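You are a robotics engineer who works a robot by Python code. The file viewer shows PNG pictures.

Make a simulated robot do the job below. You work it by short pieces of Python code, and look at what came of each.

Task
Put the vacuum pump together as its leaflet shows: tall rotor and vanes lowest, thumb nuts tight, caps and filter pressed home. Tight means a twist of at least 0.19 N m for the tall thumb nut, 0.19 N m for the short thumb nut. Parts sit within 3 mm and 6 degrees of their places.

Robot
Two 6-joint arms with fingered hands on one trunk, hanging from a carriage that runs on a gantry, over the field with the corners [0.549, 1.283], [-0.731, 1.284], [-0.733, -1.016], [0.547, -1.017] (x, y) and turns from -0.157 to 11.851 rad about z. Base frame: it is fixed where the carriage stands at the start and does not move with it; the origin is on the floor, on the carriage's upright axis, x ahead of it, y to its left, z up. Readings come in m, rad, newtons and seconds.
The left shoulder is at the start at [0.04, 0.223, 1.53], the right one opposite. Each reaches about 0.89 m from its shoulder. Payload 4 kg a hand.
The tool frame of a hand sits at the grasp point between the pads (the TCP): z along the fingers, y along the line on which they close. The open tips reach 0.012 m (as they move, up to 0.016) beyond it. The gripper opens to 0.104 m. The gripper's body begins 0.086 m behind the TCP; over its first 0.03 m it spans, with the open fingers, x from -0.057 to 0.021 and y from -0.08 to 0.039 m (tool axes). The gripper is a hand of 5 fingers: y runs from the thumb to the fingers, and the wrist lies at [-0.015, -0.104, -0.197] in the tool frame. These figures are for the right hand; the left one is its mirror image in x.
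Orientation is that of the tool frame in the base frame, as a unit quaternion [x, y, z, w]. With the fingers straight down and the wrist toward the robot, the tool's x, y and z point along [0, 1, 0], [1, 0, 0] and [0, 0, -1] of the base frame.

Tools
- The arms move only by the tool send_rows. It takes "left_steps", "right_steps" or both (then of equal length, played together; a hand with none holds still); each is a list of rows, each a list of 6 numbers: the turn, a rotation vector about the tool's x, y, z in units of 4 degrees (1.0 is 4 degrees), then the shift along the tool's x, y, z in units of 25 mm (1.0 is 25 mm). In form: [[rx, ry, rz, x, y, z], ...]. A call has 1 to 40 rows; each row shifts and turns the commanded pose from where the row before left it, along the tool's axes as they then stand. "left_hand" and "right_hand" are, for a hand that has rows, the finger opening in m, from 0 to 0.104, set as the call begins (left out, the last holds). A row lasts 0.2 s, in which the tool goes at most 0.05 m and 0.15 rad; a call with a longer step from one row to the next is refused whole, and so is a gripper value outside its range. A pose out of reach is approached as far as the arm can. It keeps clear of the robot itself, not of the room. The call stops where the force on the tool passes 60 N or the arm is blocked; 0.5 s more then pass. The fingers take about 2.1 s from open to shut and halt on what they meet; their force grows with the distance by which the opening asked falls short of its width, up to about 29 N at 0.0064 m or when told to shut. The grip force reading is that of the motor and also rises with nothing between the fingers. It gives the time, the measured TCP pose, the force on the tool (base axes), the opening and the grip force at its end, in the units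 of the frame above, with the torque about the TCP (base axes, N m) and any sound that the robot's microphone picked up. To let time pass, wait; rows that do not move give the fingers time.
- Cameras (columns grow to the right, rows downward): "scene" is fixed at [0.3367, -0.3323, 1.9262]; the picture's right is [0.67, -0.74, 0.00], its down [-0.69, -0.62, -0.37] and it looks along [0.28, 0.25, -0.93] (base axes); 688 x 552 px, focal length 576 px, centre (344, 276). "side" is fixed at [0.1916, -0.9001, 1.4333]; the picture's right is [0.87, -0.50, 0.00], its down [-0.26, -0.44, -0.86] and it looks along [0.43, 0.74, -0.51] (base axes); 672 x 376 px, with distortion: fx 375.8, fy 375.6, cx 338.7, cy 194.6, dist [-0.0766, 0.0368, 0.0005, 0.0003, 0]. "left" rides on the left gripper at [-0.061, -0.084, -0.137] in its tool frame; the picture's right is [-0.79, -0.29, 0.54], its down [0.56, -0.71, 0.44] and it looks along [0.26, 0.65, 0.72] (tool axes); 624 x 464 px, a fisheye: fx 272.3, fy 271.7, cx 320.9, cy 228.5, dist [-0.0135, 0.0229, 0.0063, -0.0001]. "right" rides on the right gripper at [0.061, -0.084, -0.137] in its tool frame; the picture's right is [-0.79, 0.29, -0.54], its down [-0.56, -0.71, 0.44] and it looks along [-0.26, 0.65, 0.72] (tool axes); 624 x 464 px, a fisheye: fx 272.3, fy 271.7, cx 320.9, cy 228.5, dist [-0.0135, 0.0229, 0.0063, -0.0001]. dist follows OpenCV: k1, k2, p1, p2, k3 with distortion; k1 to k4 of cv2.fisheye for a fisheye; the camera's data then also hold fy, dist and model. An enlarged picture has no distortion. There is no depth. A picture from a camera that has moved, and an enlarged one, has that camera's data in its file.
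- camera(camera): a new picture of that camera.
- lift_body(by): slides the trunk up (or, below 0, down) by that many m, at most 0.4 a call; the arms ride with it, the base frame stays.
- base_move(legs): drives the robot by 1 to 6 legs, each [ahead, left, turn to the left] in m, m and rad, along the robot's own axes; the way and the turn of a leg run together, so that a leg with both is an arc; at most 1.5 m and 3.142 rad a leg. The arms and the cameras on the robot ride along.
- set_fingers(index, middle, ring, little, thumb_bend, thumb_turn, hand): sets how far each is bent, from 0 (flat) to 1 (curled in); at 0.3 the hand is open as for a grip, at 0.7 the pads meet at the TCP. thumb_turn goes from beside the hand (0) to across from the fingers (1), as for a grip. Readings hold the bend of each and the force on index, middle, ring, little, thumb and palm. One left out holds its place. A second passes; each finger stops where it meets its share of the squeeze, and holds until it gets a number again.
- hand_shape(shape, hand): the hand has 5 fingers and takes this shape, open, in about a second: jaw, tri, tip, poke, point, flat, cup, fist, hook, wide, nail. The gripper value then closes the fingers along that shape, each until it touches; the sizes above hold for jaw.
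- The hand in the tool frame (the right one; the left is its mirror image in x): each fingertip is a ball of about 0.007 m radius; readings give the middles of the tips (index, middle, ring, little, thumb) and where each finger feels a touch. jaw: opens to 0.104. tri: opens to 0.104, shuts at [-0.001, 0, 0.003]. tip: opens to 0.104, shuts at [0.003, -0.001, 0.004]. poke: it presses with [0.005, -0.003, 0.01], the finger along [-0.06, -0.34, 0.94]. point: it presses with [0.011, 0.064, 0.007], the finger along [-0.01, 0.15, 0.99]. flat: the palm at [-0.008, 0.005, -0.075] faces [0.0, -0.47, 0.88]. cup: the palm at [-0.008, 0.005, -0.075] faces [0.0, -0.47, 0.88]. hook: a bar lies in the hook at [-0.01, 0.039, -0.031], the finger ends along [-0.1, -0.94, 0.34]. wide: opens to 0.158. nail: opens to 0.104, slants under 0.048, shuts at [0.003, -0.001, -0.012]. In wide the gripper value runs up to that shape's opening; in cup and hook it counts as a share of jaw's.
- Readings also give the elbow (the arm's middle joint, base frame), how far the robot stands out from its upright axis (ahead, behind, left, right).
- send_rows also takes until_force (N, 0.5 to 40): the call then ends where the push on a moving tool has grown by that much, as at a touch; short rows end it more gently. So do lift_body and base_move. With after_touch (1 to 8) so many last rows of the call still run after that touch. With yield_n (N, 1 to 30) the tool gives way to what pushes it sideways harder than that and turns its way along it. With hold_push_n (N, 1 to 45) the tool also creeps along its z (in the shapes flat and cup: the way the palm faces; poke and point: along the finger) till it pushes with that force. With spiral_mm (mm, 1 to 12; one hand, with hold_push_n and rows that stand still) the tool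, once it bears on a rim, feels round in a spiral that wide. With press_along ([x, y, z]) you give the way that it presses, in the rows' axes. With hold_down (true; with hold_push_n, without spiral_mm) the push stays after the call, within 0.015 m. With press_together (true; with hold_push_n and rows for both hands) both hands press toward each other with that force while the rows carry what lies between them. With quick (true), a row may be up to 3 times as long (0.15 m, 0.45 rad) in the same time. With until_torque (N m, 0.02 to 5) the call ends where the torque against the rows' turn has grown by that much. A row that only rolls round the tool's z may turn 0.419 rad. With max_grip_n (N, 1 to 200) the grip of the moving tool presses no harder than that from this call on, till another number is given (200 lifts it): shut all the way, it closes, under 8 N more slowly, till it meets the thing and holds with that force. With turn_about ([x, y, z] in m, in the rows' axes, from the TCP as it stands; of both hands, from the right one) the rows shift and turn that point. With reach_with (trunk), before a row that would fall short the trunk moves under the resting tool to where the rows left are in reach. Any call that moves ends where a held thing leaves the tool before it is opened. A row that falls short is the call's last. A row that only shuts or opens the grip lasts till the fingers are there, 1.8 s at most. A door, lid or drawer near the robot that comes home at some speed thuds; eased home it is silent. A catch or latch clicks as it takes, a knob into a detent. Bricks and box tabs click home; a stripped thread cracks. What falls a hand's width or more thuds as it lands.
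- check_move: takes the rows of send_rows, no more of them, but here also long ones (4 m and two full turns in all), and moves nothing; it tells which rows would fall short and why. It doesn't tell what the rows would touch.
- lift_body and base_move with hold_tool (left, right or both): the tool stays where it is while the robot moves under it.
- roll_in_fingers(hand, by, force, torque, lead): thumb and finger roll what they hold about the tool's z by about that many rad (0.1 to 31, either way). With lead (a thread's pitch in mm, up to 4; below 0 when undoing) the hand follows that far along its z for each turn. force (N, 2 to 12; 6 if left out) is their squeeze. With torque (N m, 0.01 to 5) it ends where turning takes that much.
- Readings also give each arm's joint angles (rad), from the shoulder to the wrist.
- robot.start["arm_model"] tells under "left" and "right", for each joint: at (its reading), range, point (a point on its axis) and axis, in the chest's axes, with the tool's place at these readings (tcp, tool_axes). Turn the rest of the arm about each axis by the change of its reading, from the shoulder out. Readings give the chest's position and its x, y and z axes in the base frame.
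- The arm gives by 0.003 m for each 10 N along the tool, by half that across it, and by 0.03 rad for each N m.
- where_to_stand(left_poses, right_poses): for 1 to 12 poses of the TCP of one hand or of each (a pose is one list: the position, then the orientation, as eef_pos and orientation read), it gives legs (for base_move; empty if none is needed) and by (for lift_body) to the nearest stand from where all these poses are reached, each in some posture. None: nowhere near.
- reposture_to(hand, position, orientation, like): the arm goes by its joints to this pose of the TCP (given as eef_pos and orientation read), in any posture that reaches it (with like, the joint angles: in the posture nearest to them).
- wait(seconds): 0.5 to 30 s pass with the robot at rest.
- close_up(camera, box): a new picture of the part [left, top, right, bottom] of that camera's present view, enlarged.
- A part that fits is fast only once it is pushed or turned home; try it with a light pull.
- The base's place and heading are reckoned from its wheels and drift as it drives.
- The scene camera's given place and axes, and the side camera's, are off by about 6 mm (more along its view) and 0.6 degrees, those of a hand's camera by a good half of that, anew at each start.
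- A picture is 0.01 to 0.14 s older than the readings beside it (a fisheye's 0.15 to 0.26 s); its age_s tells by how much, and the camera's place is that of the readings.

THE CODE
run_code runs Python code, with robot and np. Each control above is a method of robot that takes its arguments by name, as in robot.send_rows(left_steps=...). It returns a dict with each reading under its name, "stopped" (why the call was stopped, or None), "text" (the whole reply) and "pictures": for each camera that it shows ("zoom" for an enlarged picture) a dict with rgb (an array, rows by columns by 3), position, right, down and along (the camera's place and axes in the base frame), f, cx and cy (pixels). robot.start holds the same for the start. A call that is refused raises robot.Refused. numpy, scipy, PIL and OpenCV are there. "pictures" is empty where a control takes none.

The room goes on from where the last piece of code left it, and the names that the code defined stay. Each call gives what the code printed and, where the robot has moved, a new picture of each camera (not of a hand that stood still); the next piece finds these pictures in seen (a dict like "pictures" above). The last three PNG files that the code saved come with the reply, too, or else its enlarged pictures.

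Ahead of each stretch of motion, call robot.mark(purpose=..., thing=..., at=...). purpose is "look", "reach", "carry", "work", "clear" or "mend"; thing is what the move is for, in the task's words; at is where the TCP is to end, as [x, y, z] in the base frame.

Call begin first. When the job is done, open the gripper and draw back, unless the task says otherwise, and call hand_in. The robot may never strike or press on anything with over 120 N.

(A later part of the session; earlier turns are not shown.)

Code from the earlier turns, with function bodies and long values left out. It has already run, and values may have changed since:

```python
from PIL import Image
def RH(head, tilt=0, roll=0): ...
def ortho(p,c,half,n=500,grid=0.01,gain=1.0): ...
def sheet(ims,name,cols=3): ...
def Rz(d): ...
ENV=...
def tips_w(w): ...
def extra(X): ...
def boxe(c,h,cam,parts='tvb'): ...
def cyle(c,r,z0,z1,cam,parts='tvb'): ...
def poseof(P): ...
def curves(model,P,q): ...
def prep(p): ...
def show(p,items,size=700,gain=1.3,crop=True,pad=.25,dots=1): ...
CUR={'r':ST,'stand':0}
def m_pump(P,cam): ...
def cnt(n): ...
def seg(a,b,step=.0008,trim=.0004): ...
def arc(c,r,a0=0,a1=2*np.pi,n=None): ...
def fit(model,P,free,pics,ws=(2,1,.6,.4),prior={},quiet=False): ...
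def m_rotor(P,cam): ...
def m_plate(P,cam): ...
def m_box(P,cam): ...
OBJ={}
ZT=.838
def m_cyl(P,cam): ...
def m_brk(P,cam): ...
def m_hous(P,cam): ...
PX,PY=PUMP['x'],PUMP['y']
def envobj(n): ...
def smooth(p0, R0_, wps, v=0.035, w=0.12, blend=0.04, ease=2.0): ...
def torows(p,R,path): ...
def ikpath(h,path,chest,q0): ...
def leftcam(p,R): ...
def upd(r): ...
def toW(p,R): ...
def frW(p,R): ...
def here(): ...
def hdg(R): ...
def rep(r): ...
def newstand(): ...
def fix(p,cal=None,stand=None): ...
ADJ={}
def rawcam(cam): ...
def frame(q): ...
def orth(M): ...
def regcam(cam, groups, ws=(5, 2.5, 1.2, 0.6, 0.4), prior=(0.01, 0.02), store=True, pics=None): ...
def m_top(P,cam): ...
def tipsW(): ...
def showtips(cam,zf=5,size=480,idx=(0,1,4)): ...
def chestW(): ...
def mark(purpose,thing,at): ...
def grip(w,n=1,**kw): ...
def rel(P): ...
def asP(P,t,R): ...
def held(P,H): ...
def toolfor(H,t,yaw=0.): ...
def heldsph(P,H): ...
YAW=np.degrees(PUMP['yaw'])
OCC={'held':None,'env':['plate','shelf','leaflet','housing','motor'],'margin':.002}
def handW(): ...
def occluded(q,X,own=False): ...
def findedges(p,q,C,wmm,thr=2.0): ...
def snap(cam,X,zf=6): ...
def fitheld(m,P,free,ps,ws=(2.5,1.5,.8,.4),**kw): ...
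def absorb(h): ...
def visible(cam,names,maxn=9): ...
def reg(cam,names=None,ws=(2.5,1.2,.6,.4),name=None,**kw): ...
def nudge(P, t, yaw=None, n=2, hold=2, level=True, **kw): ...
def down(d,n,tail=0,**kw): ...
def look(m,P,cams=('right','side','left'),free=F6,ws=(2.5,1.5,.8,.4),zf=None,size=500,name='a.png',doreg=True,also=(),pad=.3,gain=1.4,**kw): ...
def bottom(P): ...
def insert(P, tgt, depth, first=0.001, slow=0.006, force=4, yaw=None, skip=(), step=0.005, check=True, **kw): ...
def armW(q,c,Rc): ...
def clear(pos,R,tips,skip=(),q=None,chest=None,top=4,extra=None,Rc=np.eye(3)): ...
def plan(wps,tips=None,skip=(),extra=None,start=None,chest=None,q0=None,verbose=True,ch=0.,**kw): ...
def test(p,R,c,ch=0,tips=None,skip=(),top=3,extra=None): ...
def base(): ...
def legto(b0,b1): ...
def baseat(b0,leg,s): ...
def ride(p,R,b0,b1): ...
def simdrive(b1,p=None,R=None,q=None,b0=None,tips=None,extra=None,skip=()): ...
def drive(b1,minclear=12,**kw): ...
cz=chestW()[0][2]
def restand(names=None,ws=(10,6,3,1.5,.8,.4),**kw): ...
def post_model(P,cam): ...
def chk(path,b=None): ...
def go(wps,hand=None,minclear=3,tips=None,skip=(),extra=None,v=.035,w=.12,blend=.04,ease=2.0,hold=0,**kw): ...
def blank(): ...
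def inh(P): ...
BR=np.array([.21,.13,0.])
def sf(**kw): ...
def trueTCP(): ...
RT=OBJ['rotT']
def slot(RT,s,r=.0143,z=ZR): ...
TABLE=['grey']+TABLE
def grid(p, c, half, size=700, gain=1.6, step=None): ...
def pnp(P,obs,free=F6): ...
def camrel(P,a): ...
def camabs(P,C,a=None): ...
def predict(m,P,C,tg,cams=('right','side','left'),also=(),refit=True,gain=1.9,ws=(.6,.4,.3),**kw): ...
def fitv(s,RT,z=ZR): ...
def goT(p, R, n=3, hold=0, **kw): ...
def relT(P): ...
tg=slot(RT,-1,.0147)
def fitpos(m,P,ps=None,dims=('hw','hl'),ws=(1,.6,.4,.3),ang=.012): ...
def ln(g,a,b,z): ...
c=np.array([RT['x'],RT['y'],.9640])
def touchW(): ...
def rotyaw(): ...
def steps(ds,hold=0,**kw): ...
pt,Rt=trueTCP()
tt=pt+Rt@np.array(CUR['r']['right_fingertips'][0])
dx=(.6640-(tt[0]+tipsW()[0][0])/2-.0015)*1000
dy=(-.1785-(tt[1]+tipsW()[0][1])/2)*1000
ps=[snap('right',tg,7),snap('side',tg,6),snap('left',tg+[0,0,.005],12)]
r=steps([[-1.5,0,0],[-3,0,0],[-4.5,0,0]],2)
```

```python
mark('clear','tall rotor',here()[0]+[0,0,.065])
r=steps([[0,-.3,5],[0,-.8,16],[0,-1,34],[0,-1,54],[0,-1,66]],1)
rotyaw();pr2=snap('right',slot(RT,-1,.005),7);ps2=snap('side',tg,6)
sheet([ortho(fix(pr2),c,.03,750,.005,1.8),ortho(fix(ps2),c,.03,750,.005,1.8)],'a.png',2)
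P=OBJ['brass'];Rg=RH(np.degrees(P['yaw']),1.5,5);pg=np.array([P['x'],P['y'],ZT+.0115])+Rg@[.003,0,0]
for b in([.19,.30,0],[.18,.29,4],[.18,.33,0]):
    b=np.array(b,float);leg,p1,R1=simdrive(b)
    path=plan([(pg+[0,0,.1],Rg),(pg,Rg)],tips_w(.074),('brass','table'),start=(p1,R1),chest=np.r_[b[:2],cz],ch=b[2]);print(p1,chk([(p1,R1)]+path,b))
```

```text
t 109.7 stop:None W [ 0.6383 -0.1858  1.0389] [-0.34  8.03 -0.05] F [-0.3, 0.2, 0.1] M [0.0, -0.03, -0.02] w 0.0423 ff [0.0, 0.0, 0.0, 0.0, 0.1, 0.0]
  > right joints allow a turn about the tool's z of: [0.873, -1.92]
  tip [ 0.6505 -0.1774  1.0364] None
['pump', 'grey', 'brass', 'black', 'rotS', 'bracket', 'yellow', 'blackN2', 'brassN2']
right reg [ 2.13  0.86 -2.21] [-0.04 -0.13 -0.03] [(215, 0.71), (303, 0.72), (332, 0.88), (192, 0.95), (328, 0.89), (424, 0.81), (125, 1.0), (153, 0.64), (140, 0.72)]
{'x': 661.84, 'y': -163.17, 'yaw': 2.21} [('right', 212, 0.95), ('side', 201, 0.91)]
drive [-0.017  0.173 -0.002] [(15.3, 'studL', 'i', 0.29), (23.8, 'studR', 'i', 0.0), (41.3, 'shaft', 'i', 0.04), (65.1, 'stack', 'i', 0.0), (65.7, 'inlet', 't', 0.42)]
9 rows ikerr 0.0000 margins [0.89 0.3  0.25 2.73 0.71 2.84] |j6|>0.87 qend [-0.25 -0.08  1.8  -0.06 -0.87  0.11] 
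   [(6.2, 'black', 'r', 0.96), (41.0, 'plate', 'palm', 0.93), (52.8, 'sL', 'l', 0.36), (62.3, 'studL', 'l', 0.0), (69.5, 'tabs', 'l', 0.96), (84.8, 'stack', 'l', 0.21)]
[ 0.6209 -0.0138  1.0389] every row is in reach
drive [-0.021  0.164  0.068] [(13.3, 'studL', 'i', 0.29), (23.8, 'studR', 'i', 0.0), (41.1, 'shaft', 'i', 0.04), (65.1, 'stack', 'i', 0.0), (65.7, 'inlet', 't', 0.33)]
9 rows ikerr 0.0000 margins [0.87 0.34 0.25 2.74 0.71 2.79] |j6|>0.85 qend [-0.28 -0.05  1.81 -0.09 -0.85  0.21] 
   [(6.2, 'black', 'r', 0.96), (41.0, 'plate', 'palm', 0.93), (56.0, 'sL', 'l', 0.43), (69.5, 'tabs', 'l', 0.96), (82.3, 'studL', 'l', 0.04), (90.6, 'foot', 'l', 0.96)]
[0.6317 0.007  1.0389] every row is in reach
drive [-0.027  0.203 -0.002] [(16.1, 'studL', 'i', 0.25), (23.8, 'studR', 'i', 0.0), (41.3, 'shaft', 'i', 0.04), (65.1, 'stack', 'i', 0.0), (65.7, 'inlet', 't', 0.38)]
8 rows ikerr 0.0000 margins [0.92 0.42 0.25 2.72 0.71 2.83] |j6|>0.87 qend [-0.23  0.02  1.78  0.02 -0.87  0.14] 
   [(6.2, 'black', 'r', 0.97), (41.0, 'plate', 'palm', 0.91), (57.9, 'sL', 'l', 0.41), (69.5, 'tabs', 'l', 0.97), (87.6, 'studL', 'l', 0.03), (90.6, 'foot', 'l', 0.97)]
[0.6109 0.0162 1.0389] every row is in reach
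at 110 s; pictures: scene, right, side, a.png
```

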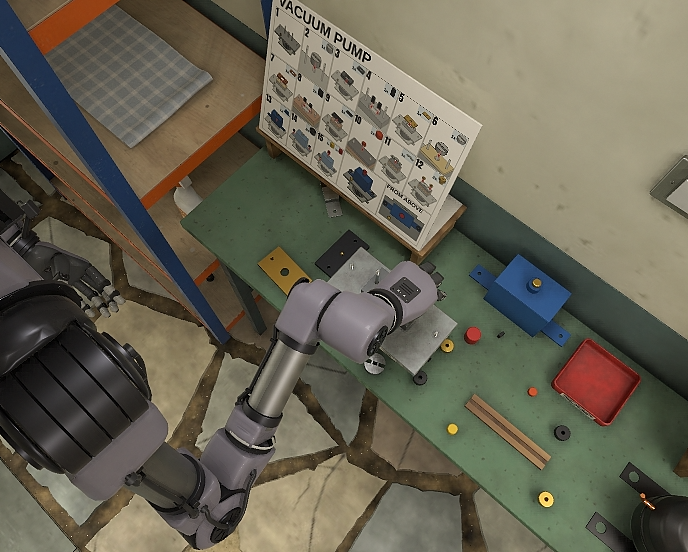

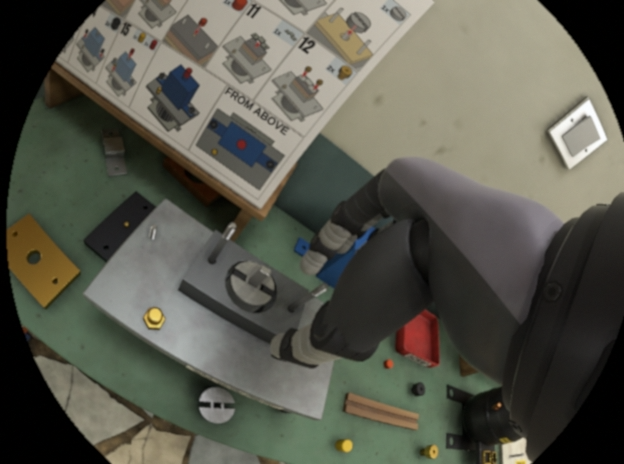

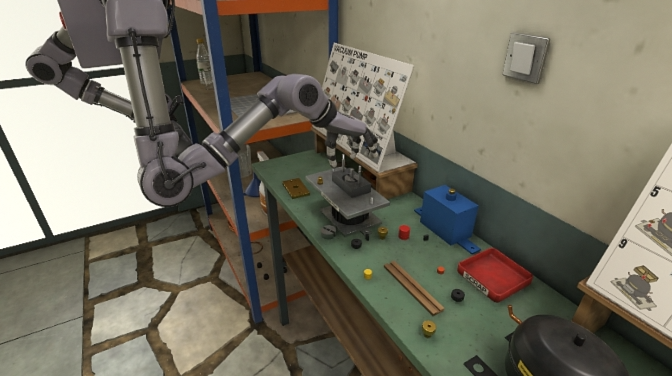

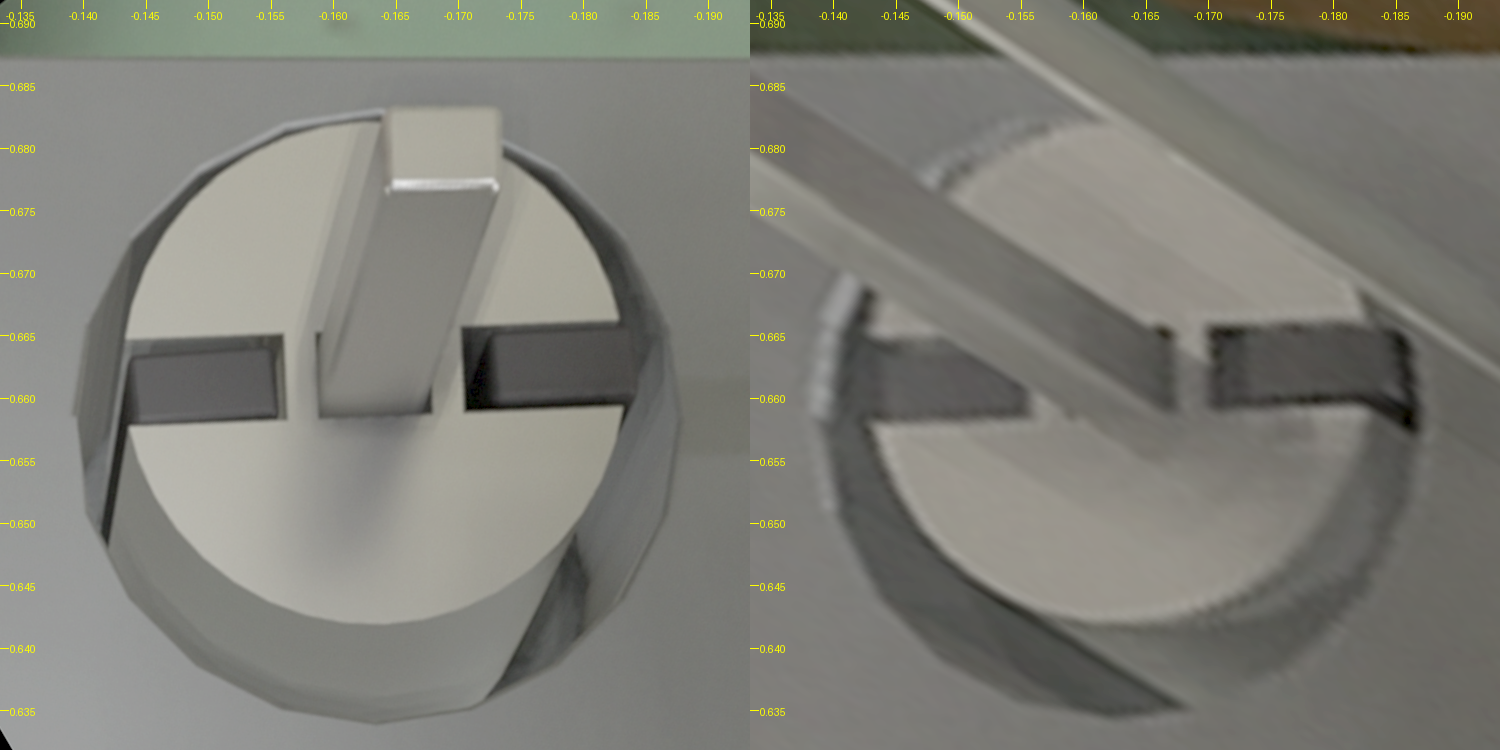

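```python
mark('reach','brass plate',pg)
BL=np.array([.19,.30,0.]);r=drive(BL,minclear=10)
r=go([(pg+[0,0,.1],Rg),(pg+[0,0,.022],Rg)],hand=.074,tips=tips_w(.074),skip=('brass',),hold=2)
restand(ws=(6,3,1.5,.8,.4),name='a.png');print((trueTCP()[0]-pg)*1000,r['right_fingertips'])
```

```text
drive [-0.017  0.173 -0.002] [(15.3, 'studL', 'i', 0.29), (23.8, 'studR', 'i', 0.0), (41.3, 'shaft', 'i', 0.04), (65.1, 'stack', 'i', 0.0), (65.7, 'inlet', 't', 0.42)]
t 111.4 stop:None W [ 0.6206 -0.0128  1.0376] [-0.42  8.03 -0.05] F [1.0, 0.6, -0.1] M [0.01, 0.0, 0.0] w 0.0423 ff [0.0, 0.0, 0.0, 0.1, 0.0, 0.0]
  base [0.1908 0.2983 0.0078]
8 rows ikerr 0.0000 margins [0.89 0.3  0.24 2.73 0.71 2.84] |j6|>0.94 qend [-0.26 -0.09  1.87 -0.06 -0.94  0.1 ] 
   [(19.5, 'black', 'r', 0.97), (23.1, 'table', 'm', 0.97), (41.1, 'plate', 'l', 0.86), (52.6, 'sL', 'l', 0.41), (62.3, 'studL', 'l', 0.0), (77.0, 'tabs', 'l', 0.97)]
t 113.5 stop:None W [0.5944 0.0595 0.8713] [-6.26  1.59  5.04] F [-0.4, -0.1, -0.2] M [0.04, 0.0, 0.0] w 0.0751 ff [0.0, 0.0, 0.0, 0.0, 0.0, 0.0]
  > right joints allow a turn about the tool's z of: [0.349, -2.269]
  miss mm [ 2.22 -0.03 -0.46] deg [ 0.03 -0.09 -0.2 ]
['brass', 'bracket']
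right reg [ 1.63  1.2  -1.87] [-0.14 -0.4   0.03] [(244, 0.89), (426, 0.75)]
stand [1.1015 0.7114 0.0892] dz -1.569069109524146
[ 4.4102  1.5521 19.9696] [[0.0105, 0.0438, 0.0037], [-0.0099, 0.0437, 0.0038], [-0.0302, 0.0443, 0.0005], [-0.0522, 0.0401, -0.0122], [-0.0005, -0.0449, 0.0028]]
at 114 s; pictures: scene, right, left, side, a.png
```

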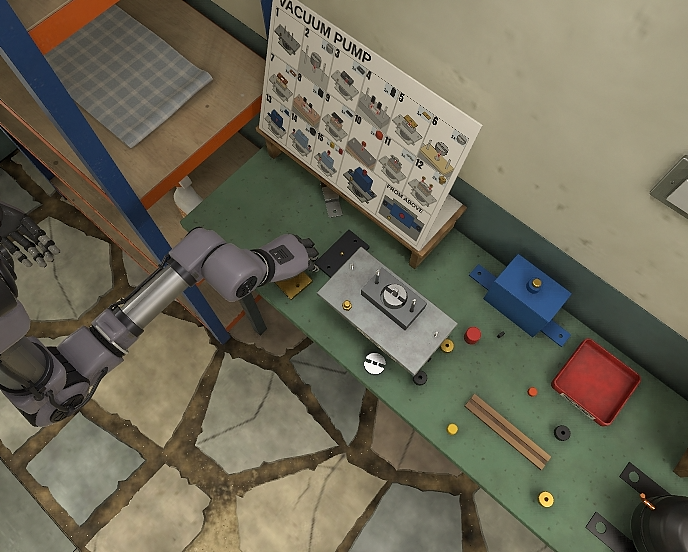

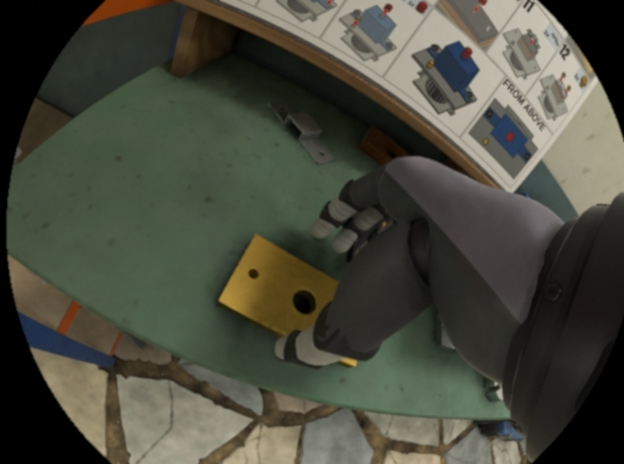

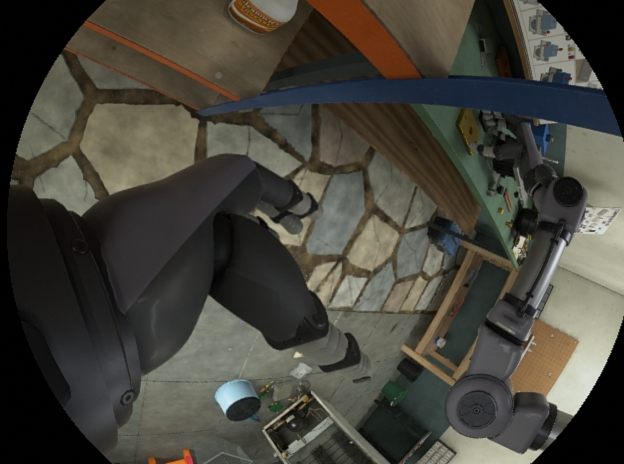

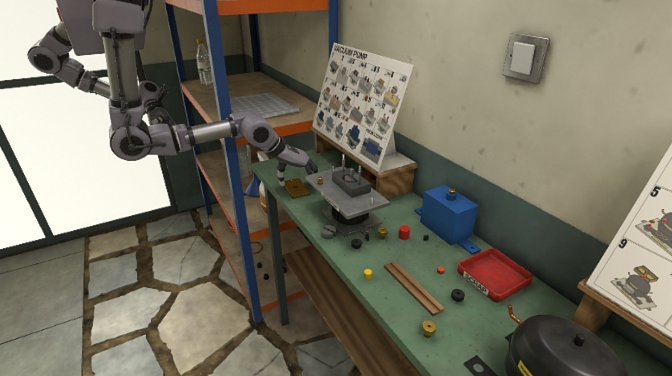

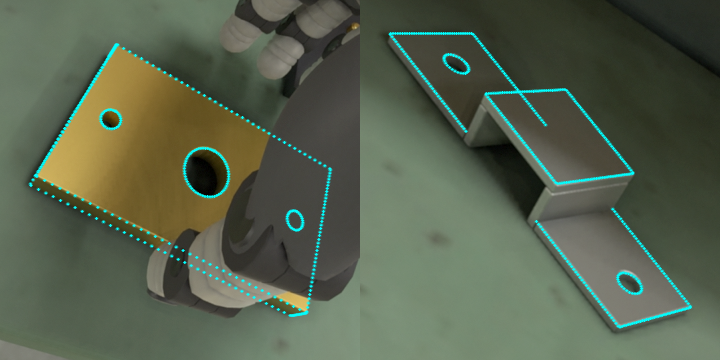

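```python
import inspect
print(list(ENV)); print(list(TABLE) if not isinstance(TABLE,dict) else TABLE.keys())
for k,v in OBJ.items(): print(k,{a:(round(b,4) if isinstance(b,float) else b) for a,b in v.items()})
print(pg,hdg(Rg)); print(OCC)
ps=[robot.camera(camera=c)['pictures'][c] for c in('scene','side','right')]
Image.fromarray(ps[0]['rgb']).save('a.png');Image.fromarray(ps[1]['rgb']).save('b.png');Image.fromarray(ps[2]['rgb']).save('c.png')
```

```text
['table', 'wall', 'plate', 'motor', 'foot', 'tabs', 'studL', 'studR', 'shaft', 'sL', 'sR', 'inlet', 'shelf', 'legR', 'legL', 'leaflet', 'post', 'rack1', 'rack2', 'rack0', 'housing', 'neck', 'flangeH', 'tray', 'rail', 'rotS', 'brassN1', 'blackN1', 'red', 'yellow', 'orange', 'blackN2', 'brassN2', 'vS1', 'vS2', 'brass', 'black', 'bracket', 'brown', 'compressor', 'stack']
['grey', 'brass', 'black', 'rotS', 'housing', 'bracket', 'red', 'yellow', 'blackN1', 'blackN2', 'brassN1', 'brassN2', 'orange']
rotT {'x': 0.6618, 'y': -0.1632, 'z': 0.9643, 'yaw': 0.0386, 'r': 0.02, 'w': 0.0035, 'i': 0.007, 'hx': 0.0035, 'hy': 0.0046, 'h': 0.026, 'rx': -0.0011, 'ry': 0.0009}
rotS {'x': 0.5674, 'y': -0.2026, 'z': 0.8539, 'yaw': 0.3715, 'r': 0.02, 'w': 0.0034, 'i': 0.0071, 'hx': 0.0034, 'hy': 0.0045, 'h': 0.0159}
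grey {'x': 0.6582, 'y': -0.1633, 'z': 0.9643, 'yaw': -0.0031, 'hw': 0.0289, 'hl': 0.0522, 'h': 0.026, 'a': 0.0402, 'rh': 0.0035, 'rb': 0.024, 'eb': 0, 'rx': 0, 'ry': 0, 'parts': 'tvb'}
brass {'x': 0.5918, 'y': 0.0566, 'z': 0.8473, 'yaw': -0.1057, 'hw': 0.0288, 'hl': 0.052, 'h': 0.0097, 'a': 0.0401, 'rh': 0.0036, 'rb': 0.0091, 'eb': 0.0}
black {'x': 0.6981, 'y': -0.0049, 'z': 0.8476, 'yaw': 1.5481, 'hw': 0.0288, 'hl': 0.052, 'h': 0.0098, 'a': 0.0401, 'rh': 0.0035, 'rb': 0, 'eb': 0}
vT1 {'x': 0.6328, 'y': -0.4032, 'z': 0.8674, 'yaw': -0.0005, 'hw': 0.0027, 'hl': 0.0058, 'h': 0.025, 'parts': 'tv'}
vT2 {'x': 0.6328, 'y': -0.4433, 'z': 0.8674, 'yaw': -0.0085, 'hw': 0.0027, 'hl': 0.0058, 'h': 0.025, 'parts': 'tv'}
vS1 {'x': 0.6432, 'y': -0.2713, 'z': 0.8537, 'yaw': -0.1793, 'hw': 0.0029, 'hl': 0.006, 'h': 0.0155, 'parts': 'tvb'}
vS2 {'x': 0.7731, 'y': -0.3489, 'z': 0.8529, 'yaw': 1.2991, 'hw': 0.0029, 'hl': 0.0057, 'h': 0.015, 'parts': 'tvb'}
brassN1 {'x': 0.6822, 'y': -0.2845, 'z': 0.8635, 'yaw': 0.0, 'r': 0.0125, 'h': 0.0119, 'rh': 0.0032}
brassN2 {'x': 0.5782, 'y': -0.5775, 'z': 0.8639, 'yaw': 0.0, 'r': 0.0126, 'h': 0.0113, 'rh': 0.0032}
blackN1 {'x': 0.6026, 'y': -0.2841, 'z': 0.8561, 'yaw': 0.0, 'r': 0.0129, 'h': 0.012, 'rh': 0.0032}
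blackN2 {'x': 0.6934, 'y': -0.5394, 'z': 0.8562, 'yaw': 0.0, 'r': 0.0132, 'h': 0.0115, 'rh': 0.0033}
red {'x': 0.7331, 'y': -0.3086, 'z': 0.8652, 'yaw': 0.0, 'r': 0.0138, 'h': 0.0271}
yellow {'x': 0.5681, 'y': -0.386, 'z': 0.8533, 'yaw': 0.0, 'r': 0.0089, 'h': 0.0148}
orange {'x': 0.7225, 'y': -0.4576, 'z': 0.8469, 'yaw': 0.0, 'r': 0.0079, 'h': 0.0092}
bracket {'x': 0.7887, 'y': 0.1085, 'z': 0.8405, 'yaw': -0.6229, 'hw': 0.015, 'hl': 0.0523, 'a': 0.0405, 'rh': 0.0036, 'bl': 0.0157, 'bh': 0.0123}
housing {'x': 0.85, 'y': -0.3392, 'z': 0.8424, 'yaw': -0.0115, 'hw': 0.0372, 'hl': 0.0601, 'h': 0.0932, 't': 0.004, 'a': 0.0982, 'rh': 0.0037, 'fw': 0.016, 'fl': 0.1121}
brown {'x': 0.847, 'y': -0.0265, 'z': 0.854, 'yaw': np.float64(-0.1571), 'hw': 0.0289, 'hl': 0.0522, 'h': 0.016, 'a': 0.0402, 'rh': 0.0035, 'rb': 0.024, 'eb': 0.0}
[0.5921 0.0596 0.8498] [-6.0563  1.5     5.    ]
{'held': None, 'env': ['plate', 'shelf', 'leaflet', 'housing', 'motor', 'stack'], 'margin': 0.002, 'own': False}
at 114 s; pictures: a.png, b.png, c.png
```

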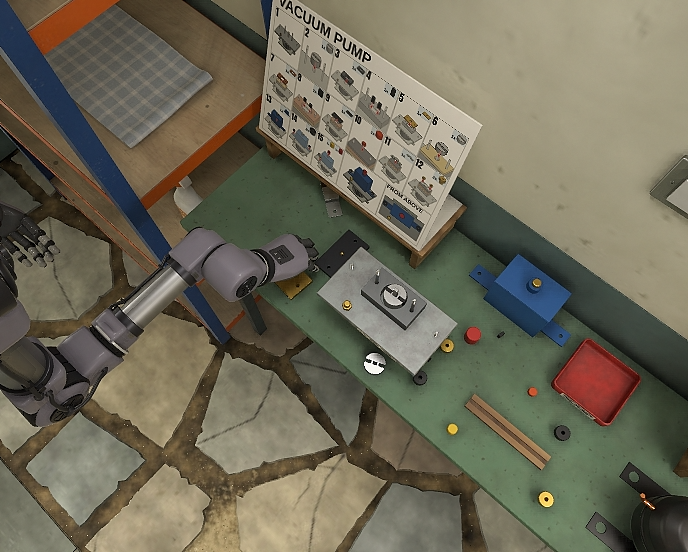

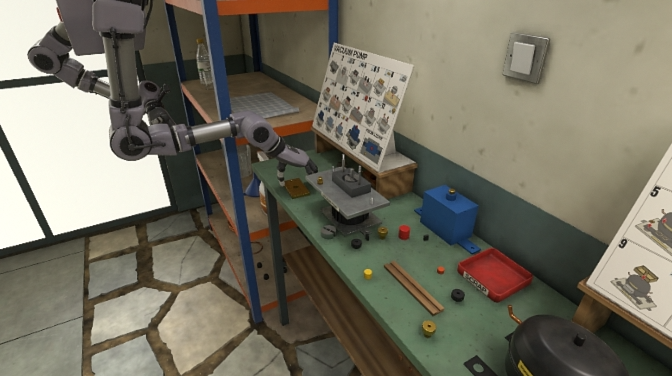

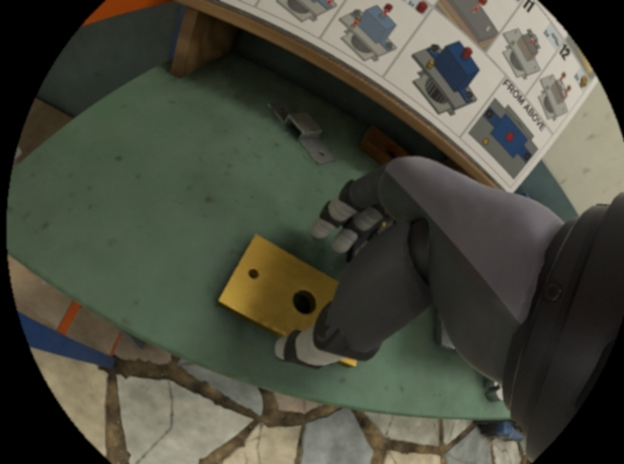

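```python
r=goT(pg-[0,0,.004],Rg,n=5,until_force=4)
print(touchW(),tipsW())
```

```text
t 115.3 stop:stopped in row 5 (right hand): the force on the tool changed by as much as was asked; the commanded pose now lies on the row's line, as far along as the tool got W [0.5912 0.0601 0.853 ] [-5.89  1.28  5.02] F [0.2, 0.0, 0.5] M [0.02, 0.04, 0.01] w 0.0757 ff [0.0, 0.0, 0.0, 0.0, 0.3, 0.0]
  > right joints allow a turn about the tool's z of: [0.349, -2.443]
  > stopped in row 5 (right hand): the force on the tool changed by as much as was asked; the commanded pose now lies on the row's line, as far along as the tool got
[None, None, None, None, array([0.5419, 0.0598, 0.8402])] [[0.6359 0.0663 0.8512]
 [0.6337 0.0461 0.8493]
 [0.6322 0.0257 0.8509]
 [0.6254 0.0032 0.8615]
 [0.5465 0.0645 0.8492]]
at 115 s; pictures: scene, right, side
```

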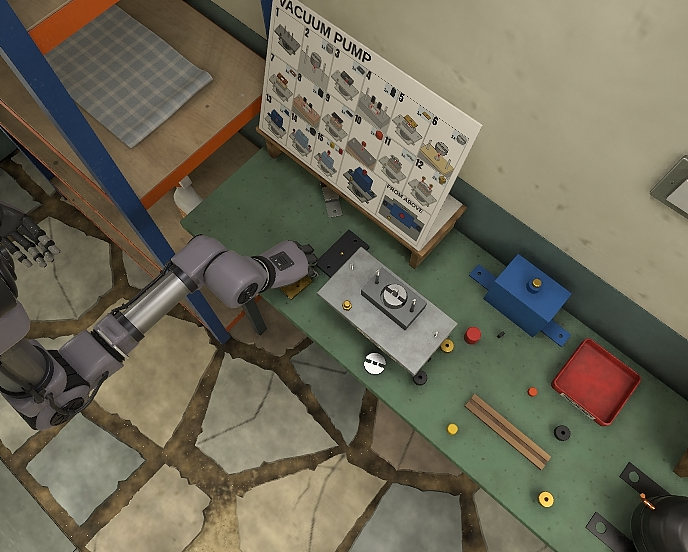

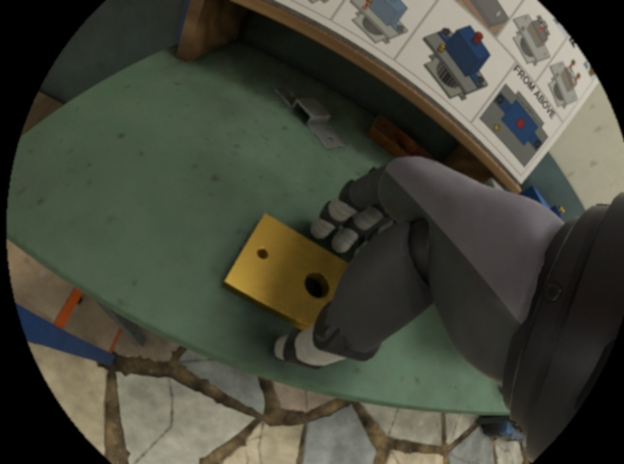

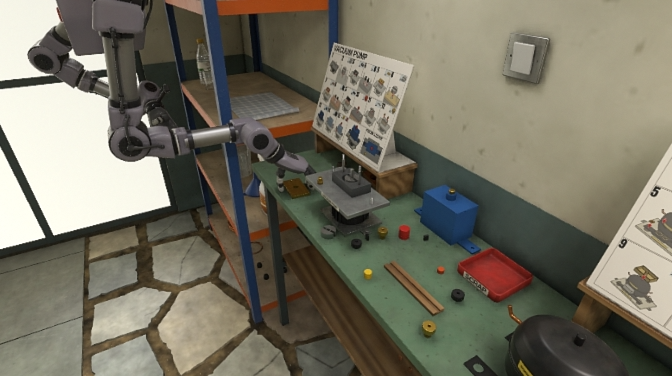

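```python
r=down(.0028,1); print(touchW())
r=grip(.036); print(touchW(),tipsW())
```

```text
t 115.8 stop:None W [0.5916 0.0596 0.8527] [-5.98  1.28  5.02] F [-0.1, 0.3, 6.3] M [0.01, 0.22, -0.01] w 0.0756 ff [0.1, 1.3, 0.0, 0.0, 4.7, 0.1]
  > right joints allow a turn about the tool's z of: [0.349, -2.443]
  moved mm [ 0.4 -0.5 -0.3]
[None, array([0.6344, 0.0419, 0.8405]), None, None, array([0.5412, 0.0614, 0.8407])]
t 116.5 stop:None W [0.5923 0.0597 0.8513] [-6.04  1.11  5.01] F [-0.5, -0.2, 5.6] M [-0.03, 0.19, 0.01] w 0.0563 ff [0.9, 3.3, 1.1, 0.0, 6.4, 0.0]
  > right joints allow a turn about the tool's z of: [0.349, -2.443]
  tips [[0.0078, 0.0313, 0.0037], [-0.01, 0.0324, 0.0039], [-0.0285, 0.0319, 0.001], [-0.0488, 0.0285, -0.0113], [0.0004, -0.0388, 0.0029]] grip 0.5 bend [0.5, 0.51, 0.51, 0.53, 0.46, 1.0]
[array([0.6191, 0.0663, 0.8488]), array([0.6205, 0.0447, 0.8423]), array([0.6146, 0.0282, 0.8477]), None, array([0.5528, 0.0594, 0.8408])] [[0.6243 0.0645 0.8489]
 [0.6236 0.0467 0.8472]
 [0.6211 0.0282 0.8484]
 [0.6152 0.0074 0.8588]
 [0.5538 0.0644 0.8477]]
at 116 s; pictures: scene, right, side
```

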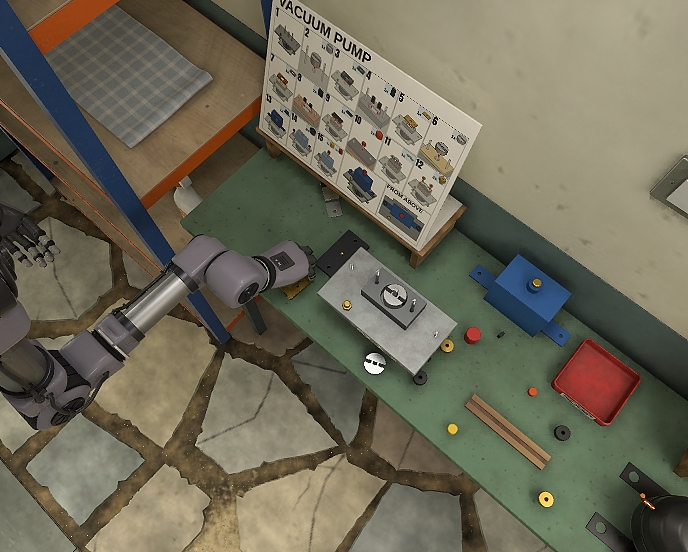

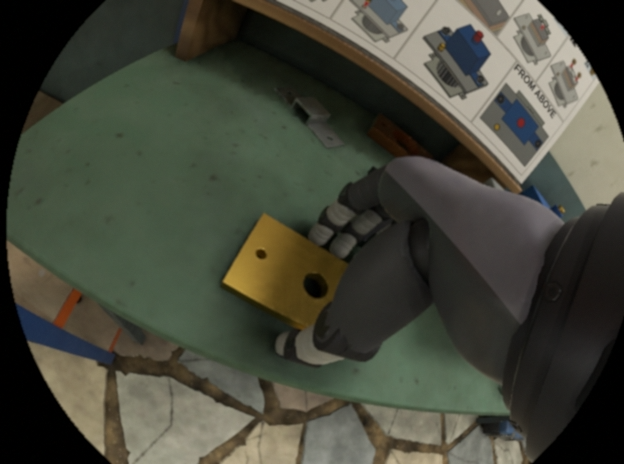

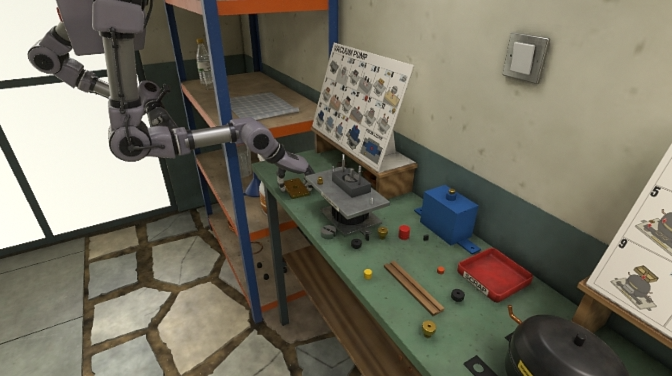

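```python
r=upd(robot.camera(camera='right'));rep(r);print(r['right_fingertips'],r['right_bend'],r['right_finger_force'],touchW())
```

```text
t 116.5 stop:None W [0.5923 0.0597 0.8513] [-6.04  1.11  5.01] F [-0.5, -0.2, 5.6] M [-0.03, 0.19, 0.01] w 0.0563 ff [0.9, 3.3, 1.1, 0.0, 6.4, 0.0]
  > taken
Traceback (most recent call last):
  File "code96", line 2, in <module>
    r=upd(robot.camera(camera='right'));rep(r);print(r['right_fingertips'],r['right_bend'],r['right_finger_force'],touchW())
                                                     ~^^^^^^^^^^^^^^^^^^^^
KeyError: 'right_fingertips'
at 116 s; pictures: none, as the robot has not moved
```

```python
r=grip(.034,2); print(touchW(),tipsW())
```

```text
t 117.3 stop:None W [0.5905 0.0596 0.8537] [-5.88  0.96  5.  ] F [-1.9, 0.3, 7.5] M [0.0, 0.22, 0.01] w 0.0449 ff [15.3, 10.8, 3.6, 0.1, 33.0, 0.1]
  > right joints allow a turn about the tool's z of: [0.349, -2.443]
  tips [[0.0086, 0.0313, 0.0042], [-0.0102, 0.0314, 0.004], [-0.0288, 0.0304, 0.0001], [-0.0482, 0.0248, -0.0118], [0.0002, -0.0363, 0.0032]] grip 28.7 bend [0.52, 0.52, 0.52, 0.57, 0.53, 1.0]
[array([0.6185, 0.065 , 0.8515]), array([0.6163, 0.0469, 0.8471]), array([0.6139, 0.0294, 0.8518]), None, array([0.5575, 0.0626, 0.8485])] [[0.6226 0.0653 0.8508]
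 [0.6208 0.0466 0.8494]
 [0.6178 0.028  0.8516]
 [0.61   0.0083 0.8617]
 [0.5545 0.0638 0.8499]]
at 117 s; pictures: scene, right, side
```

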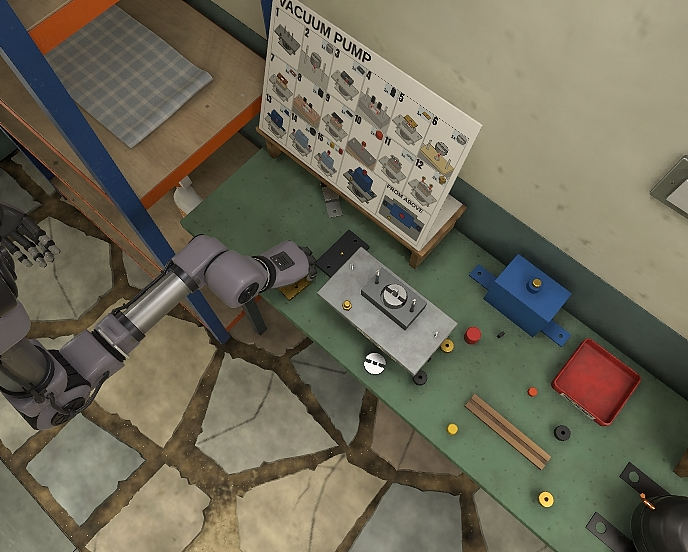

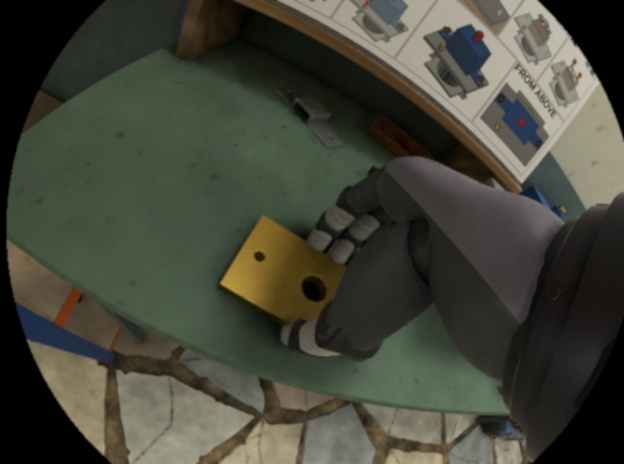

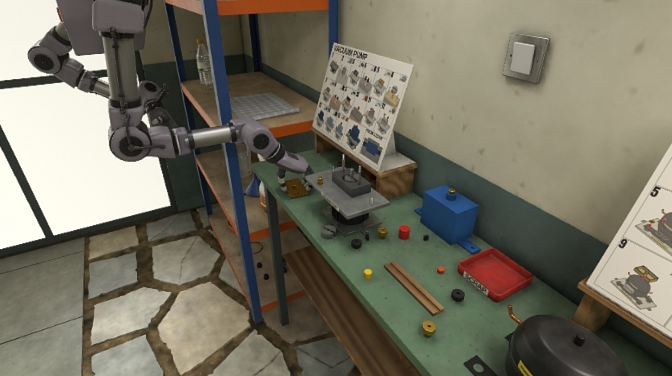

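```python
mark('carry','brass plate',[PX,PY,.977])
if 'brass' in TABLE: TABLE.remove('brass')
ENV.pop('brass',None)
r=steps([[0,0,3],[0,0,8],[0,0,16],[0,0,24]],hold=2)
print(r['right_fingertips'],r['right_bend'],tipsW())
P=dict(OBJ['brass']);P['x']-=.0015;P['z']+=.021;P['rx']=0;P['ry']=0
Pb=look(m_plate,P,cams=('right','side','scene'),ws=(5,3,1.5,.8,.4));H=inh(Pb)
```

```text
t 118.6 stop:None W [0.5915 0.0597 0.8735] [-5.89  1.2   4.93] F [0.0, -0.7, -4.9] M [0.03, -0.01, 0.02] w 0.0439 ff [15.7, 8.8, 3.7, 0.0, 28.3, 0.1]
  > right joints allow a turn about the tool's z of: [0.349, -2.269]
  tip [0.6236 0.0654 0.8707] [array([0.6189, 0.0646, 0.8706]), array([0.6165, 0.0475, 0.8698]), array([0.6153, 0.0286, 0.8699]), None, array([0.5606, 0.0634, 0.8696])]
[[0.0086, 0.0313, 0.0042], [-0.0102, 0.0314, 0.004], [-0.0288, 0.0304, 0.0001], [-0.0482, 0.0248, -0.0118], [0.0002, -0.0363, 0.0032]] [0.52, 0.52, 0.52, 0.57, 0.55, 1.0] [[0.6236 0.0654 0.8707]
 [0.6218 0.0467 0.8693]
 [0.6188 0.0281 0.8716]
 [0.6109 0.0084 0.8816]
 [0.5555 0.0639 0.8696]]
['bracket']
right reg [-2.36  0.43 -1.31] [-0.21 -0.5   0.2 ] [(423, 0.82)]
{'x': 589.24, 'y': 57.7, 'z': 868.28, 'yaw': -6.38, 'rx': 0.1, 'ry': -0.19} [('right', 195, 0.67), ('side', 291, 0.77), ('scene', 148, 0.87)]
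in hand [-2.7 -2.1  5. ] [-4.8  1.  -0.6]
at 119 s; pictures: scene, right, side, a.png
```

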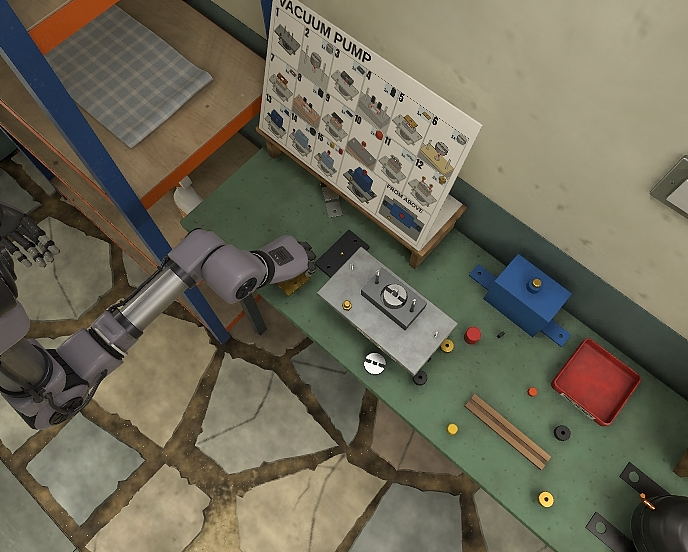

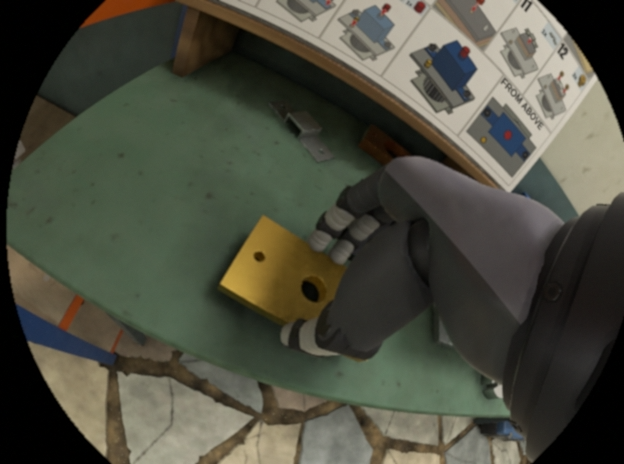

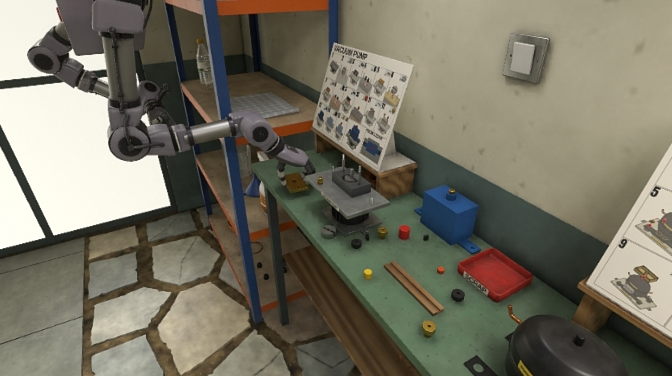

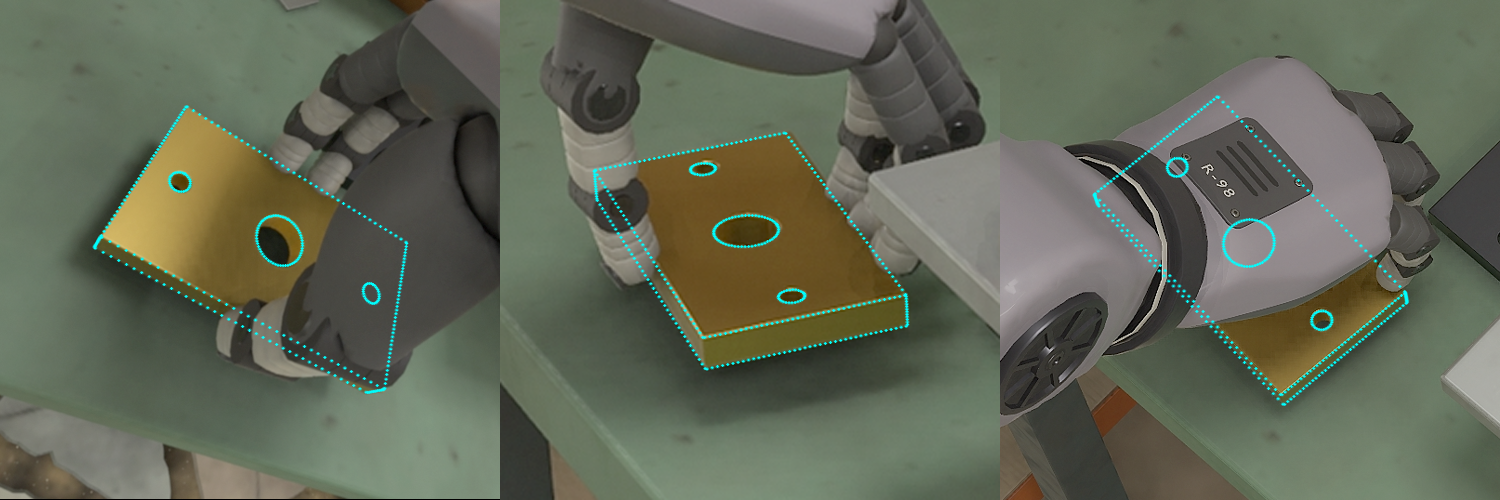

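```python
Cb=camrel(Pb,ADJ['right'])
Hb=relT(Pb);S=heldsph(Pb,Hb)
pt,Rt=toolfor(Hb,[PX,PY,1.05],YAW)
p1,R1=ride(pt,Rt,BR,base())
print(p1,hdg(R1))
p0,R0n=here()
wps=[(p0+[0,0,.10],R0n),(p1,R1)]
path=plan(wps,extra=S,v=.03);print(chk(path))
simdrive(BR,p1,R1,plan.q,extra=S)
```

```text
[0.6441 0.009  1.0539] [0.6086 1.5406 4.6514]
9 rows ikerr 0.0000 margins [0.89 0.29 0.29 2.62 0.48 2.83] |j6|>0.97 qend [-0.    0.22  2.23  0.24 -1.53  0.17] 
   [(28.9, 'table', 'held', 0.0), (35.1, 'black', 'r', 0.0), (44.3, 'plate', 'l', 0.0), (64.1, 'sL', 'held', 0.64), (79.5, 'studL', 'held', 0.96), (85.5, 'tabs', 'held', 0.0)]
every row is in reach
drive [ 0.017 -0.17  -0.001] [(23.3, 'studL', 'held', 0.46), (23.3, 'studR', 'held', 0.92), (51.3, 'shaft', 'held', 0.67), (76.0, 'stack', 'held', 0.42), (84.7, 'inlet', 'held', 0.38)]
at 119 s; pictures: scene, side
```

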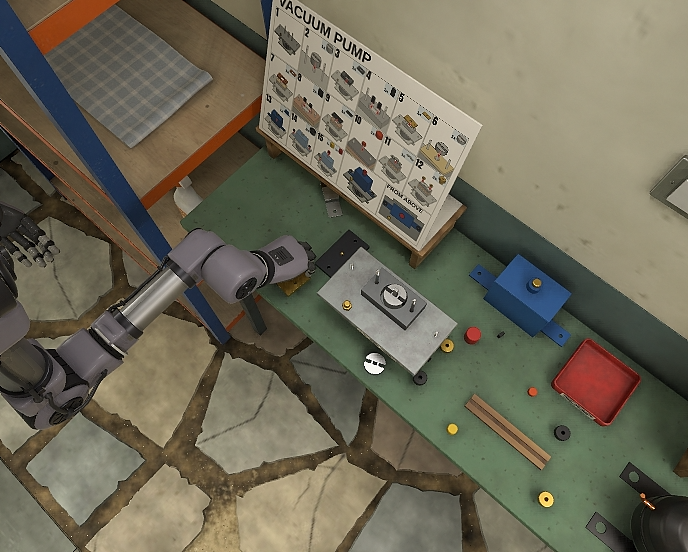

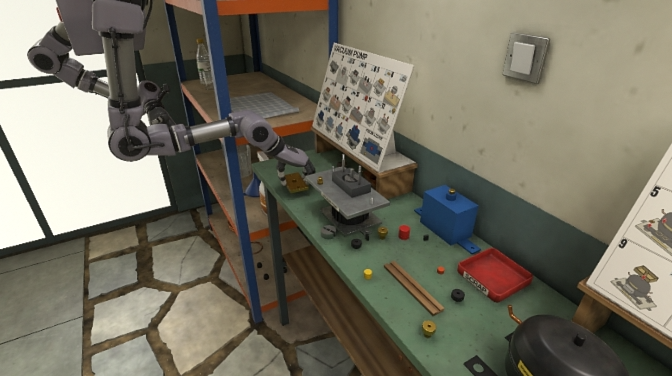

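```python
r=go(wps,extra=S,v=.03)
r=drive(BR,extra=S)
pt,Rt=toolfor(Hb,[PX,PY,1.0165+.0097+.010],YAW)
r=go([(pt+[0,0,.001],Rt)],extra=S,hold=2)
OCC['held']=None
Pp=held(Pb,Hb);c=poseof(Pp)[0];S2=heldsph(Pp,Hb);p,R=here();S2[:,:3]=S2[:,:3]@R.T+p;S2[:,3]+=.004;OCC['held']=S2
restand()
Pp=camabs(Pb,Cb);print(Pp)
Pb2=look(m_plate,Pp,ws=(3,1.5,.8,.4),doreg='all');print(np.round((bottom(Pb2)-[PX,PY,1.0165])*1000,2));inh(Pb2)
```

```text
9 rows ikerr 0.0000 margins [0.89 0.29 0.29 2.62 0.48 2.83] |j6|>0.97 qend [-0.    0.22  2.23  0.24 -1.53  0.17] 
   [(28.9, 'table', 'held', 0.0), (35.1, 'black', 'r', 0.0), (44.3, 'plate', 'l', 0.0), (64.1, 'sL', 'held', 0.64), (79.5, 'studL', 'held', 0.96), (85.5, 'tabs', 'held', 0.0)]
t 120.9 stop:None W [0.6435 0.0093 1.0505] [0.36 1.23 4.78] F [-0.2, 0.6, -5.0] M [0.04, 0.0, 0.0] w 0.0436 ff [15.7, 8.7, 3.4, 0.1, 27.9, 0.0]
  > right joints allow a turn about the tool's z of: [0.873, -1.745]
  miss mm [-0.57  0.3  -3.4 ] deg [ 0.13  0.31 -0.24]
drive [ 0.017 -0.17  -0.001] [(19.7, 'studL', 'held', 0.46), (19.8, 'studR', 'held', 0.96), (47.7, 'shaft', 'held', 0.71), (72.3, 'stack', 'held', 0.42), (81.3, 'inlet', 'held', 0.38)]
t 122.6 stop:None W [ 0.6605 -0.1611  1.051 ] [0.44 1.23 4.78] F [0.3, 0.1, -4.4] M [0.01, -0.03, -0.02] w 0.0428 ff [15.5, 9.2, 4.4, 0.0, 29.3, 0.1]
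  base [ 0.2092  0.133  -0.0712]
3 rows ikerr 0.0000 margins [1.13 0.62 0.3  2.61 0.49 2.83] |j6|>1.48 qend [-0.02  0.22  2.2   0.24 -1.48  0.16] 
   [(10.5, 'studL', 'held', 0.67), (10.5, 'studR', 'held', 0.67), (38.5, 'shaft', 'held', 0.67), (63.2, 'stack', 'held', 0.67), (75.4, 'inlet', 'held', 0.67), (85.3, 'sL', 'held', 0.67)]
t 124.0 stop:None W [ 0.6615 -0.1605  1.0406] [0.28 1.31 4.86] F [0.1, 0.0, -5.3] M [0.02, -0.03, -0.01] w 0.0426 ff [16.1, 8.7, 3.0, 0.0, 27.8, 0.0]
  > right joints allow a turn about the tool's z of: [0.873, -1.745]
  miss mm [ 0.37  1.02 -0.5 ] deg [ 0.21  0.24 -0.29]
['grey', 'black', 'rotS', 'bracket', 'yellow', 'blackN2', 'brassN2', 'orange']
right reg [-0.49 -1.45 -0.5 ] [ 0.05 -0.11  0.02] [(181, 0.81), (204, 0.96), (263, 0.88), (414, 0.91), (126, 0.9), (137, 0.74), (152, 0.61), (109, 0.52)]
stand [ 0.5963 -0.7027  0.1118] dz -0.9701555035528386
{'x': 0.6586110518760883, 'y': -0.1633695484620008, 'z': 1.0357268454348016, 'yaw': -0.006938069079687535, 'hw': 0.028843832793504956, 'hl': 0.051991363907147925, 'h': 0.009744379353482421, 'a': 0.04011371530092251, 'rh': 0.0035889795351870973, 'rb': 0.009055471694313623, 'eb': 2.8103157907242466e-05, 'rx': 0.004542011308718101, 'ry': 0.002181288060059419}
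['grey', 'black', 'rotS', 'bracket', 'yellow', 'blackN2', 'brassN2', 'orange']
right reg [-0.07 -0.04 -0.  ] [ 0.   -0.01  0.  ] [(179, 0.8), (204, 0.95), (267, 0.87), (412, 0.91), (126, 0.99), (157, 0.71), (152, 0.63), (109, 0.58)]
['pump', 'grey', 'black', 'rotS', 'housing', 'yellow', 'blackN1', 'blackN2', 'brassN2']
left reg [-0.21  0.56 -0.02] [-0.12  0.07 -0.15] [(211, 0.64), (403, 0.78), (318, 0.96), (319, 0.95), (353, 0.8), (127, 0.84), (157, 0.78), (126, 0.88), (157, 0.8)]
{'x': 658.84, 'y': -164.57, 'z': 1035.78, 'yaw': -0.16, 'rx': 0.28, 'ry': -0.54} [('right', 201, 0.89), ('side', 314, 0.76), ('left', 325, 0.75)]
[ 0.17 -1.51  9.53]
in hand [-3.1 -2.3  4.5] [-4.6  0.7 -0.5]
at 124 s; pictures: scene, right, left, side, a.png
```

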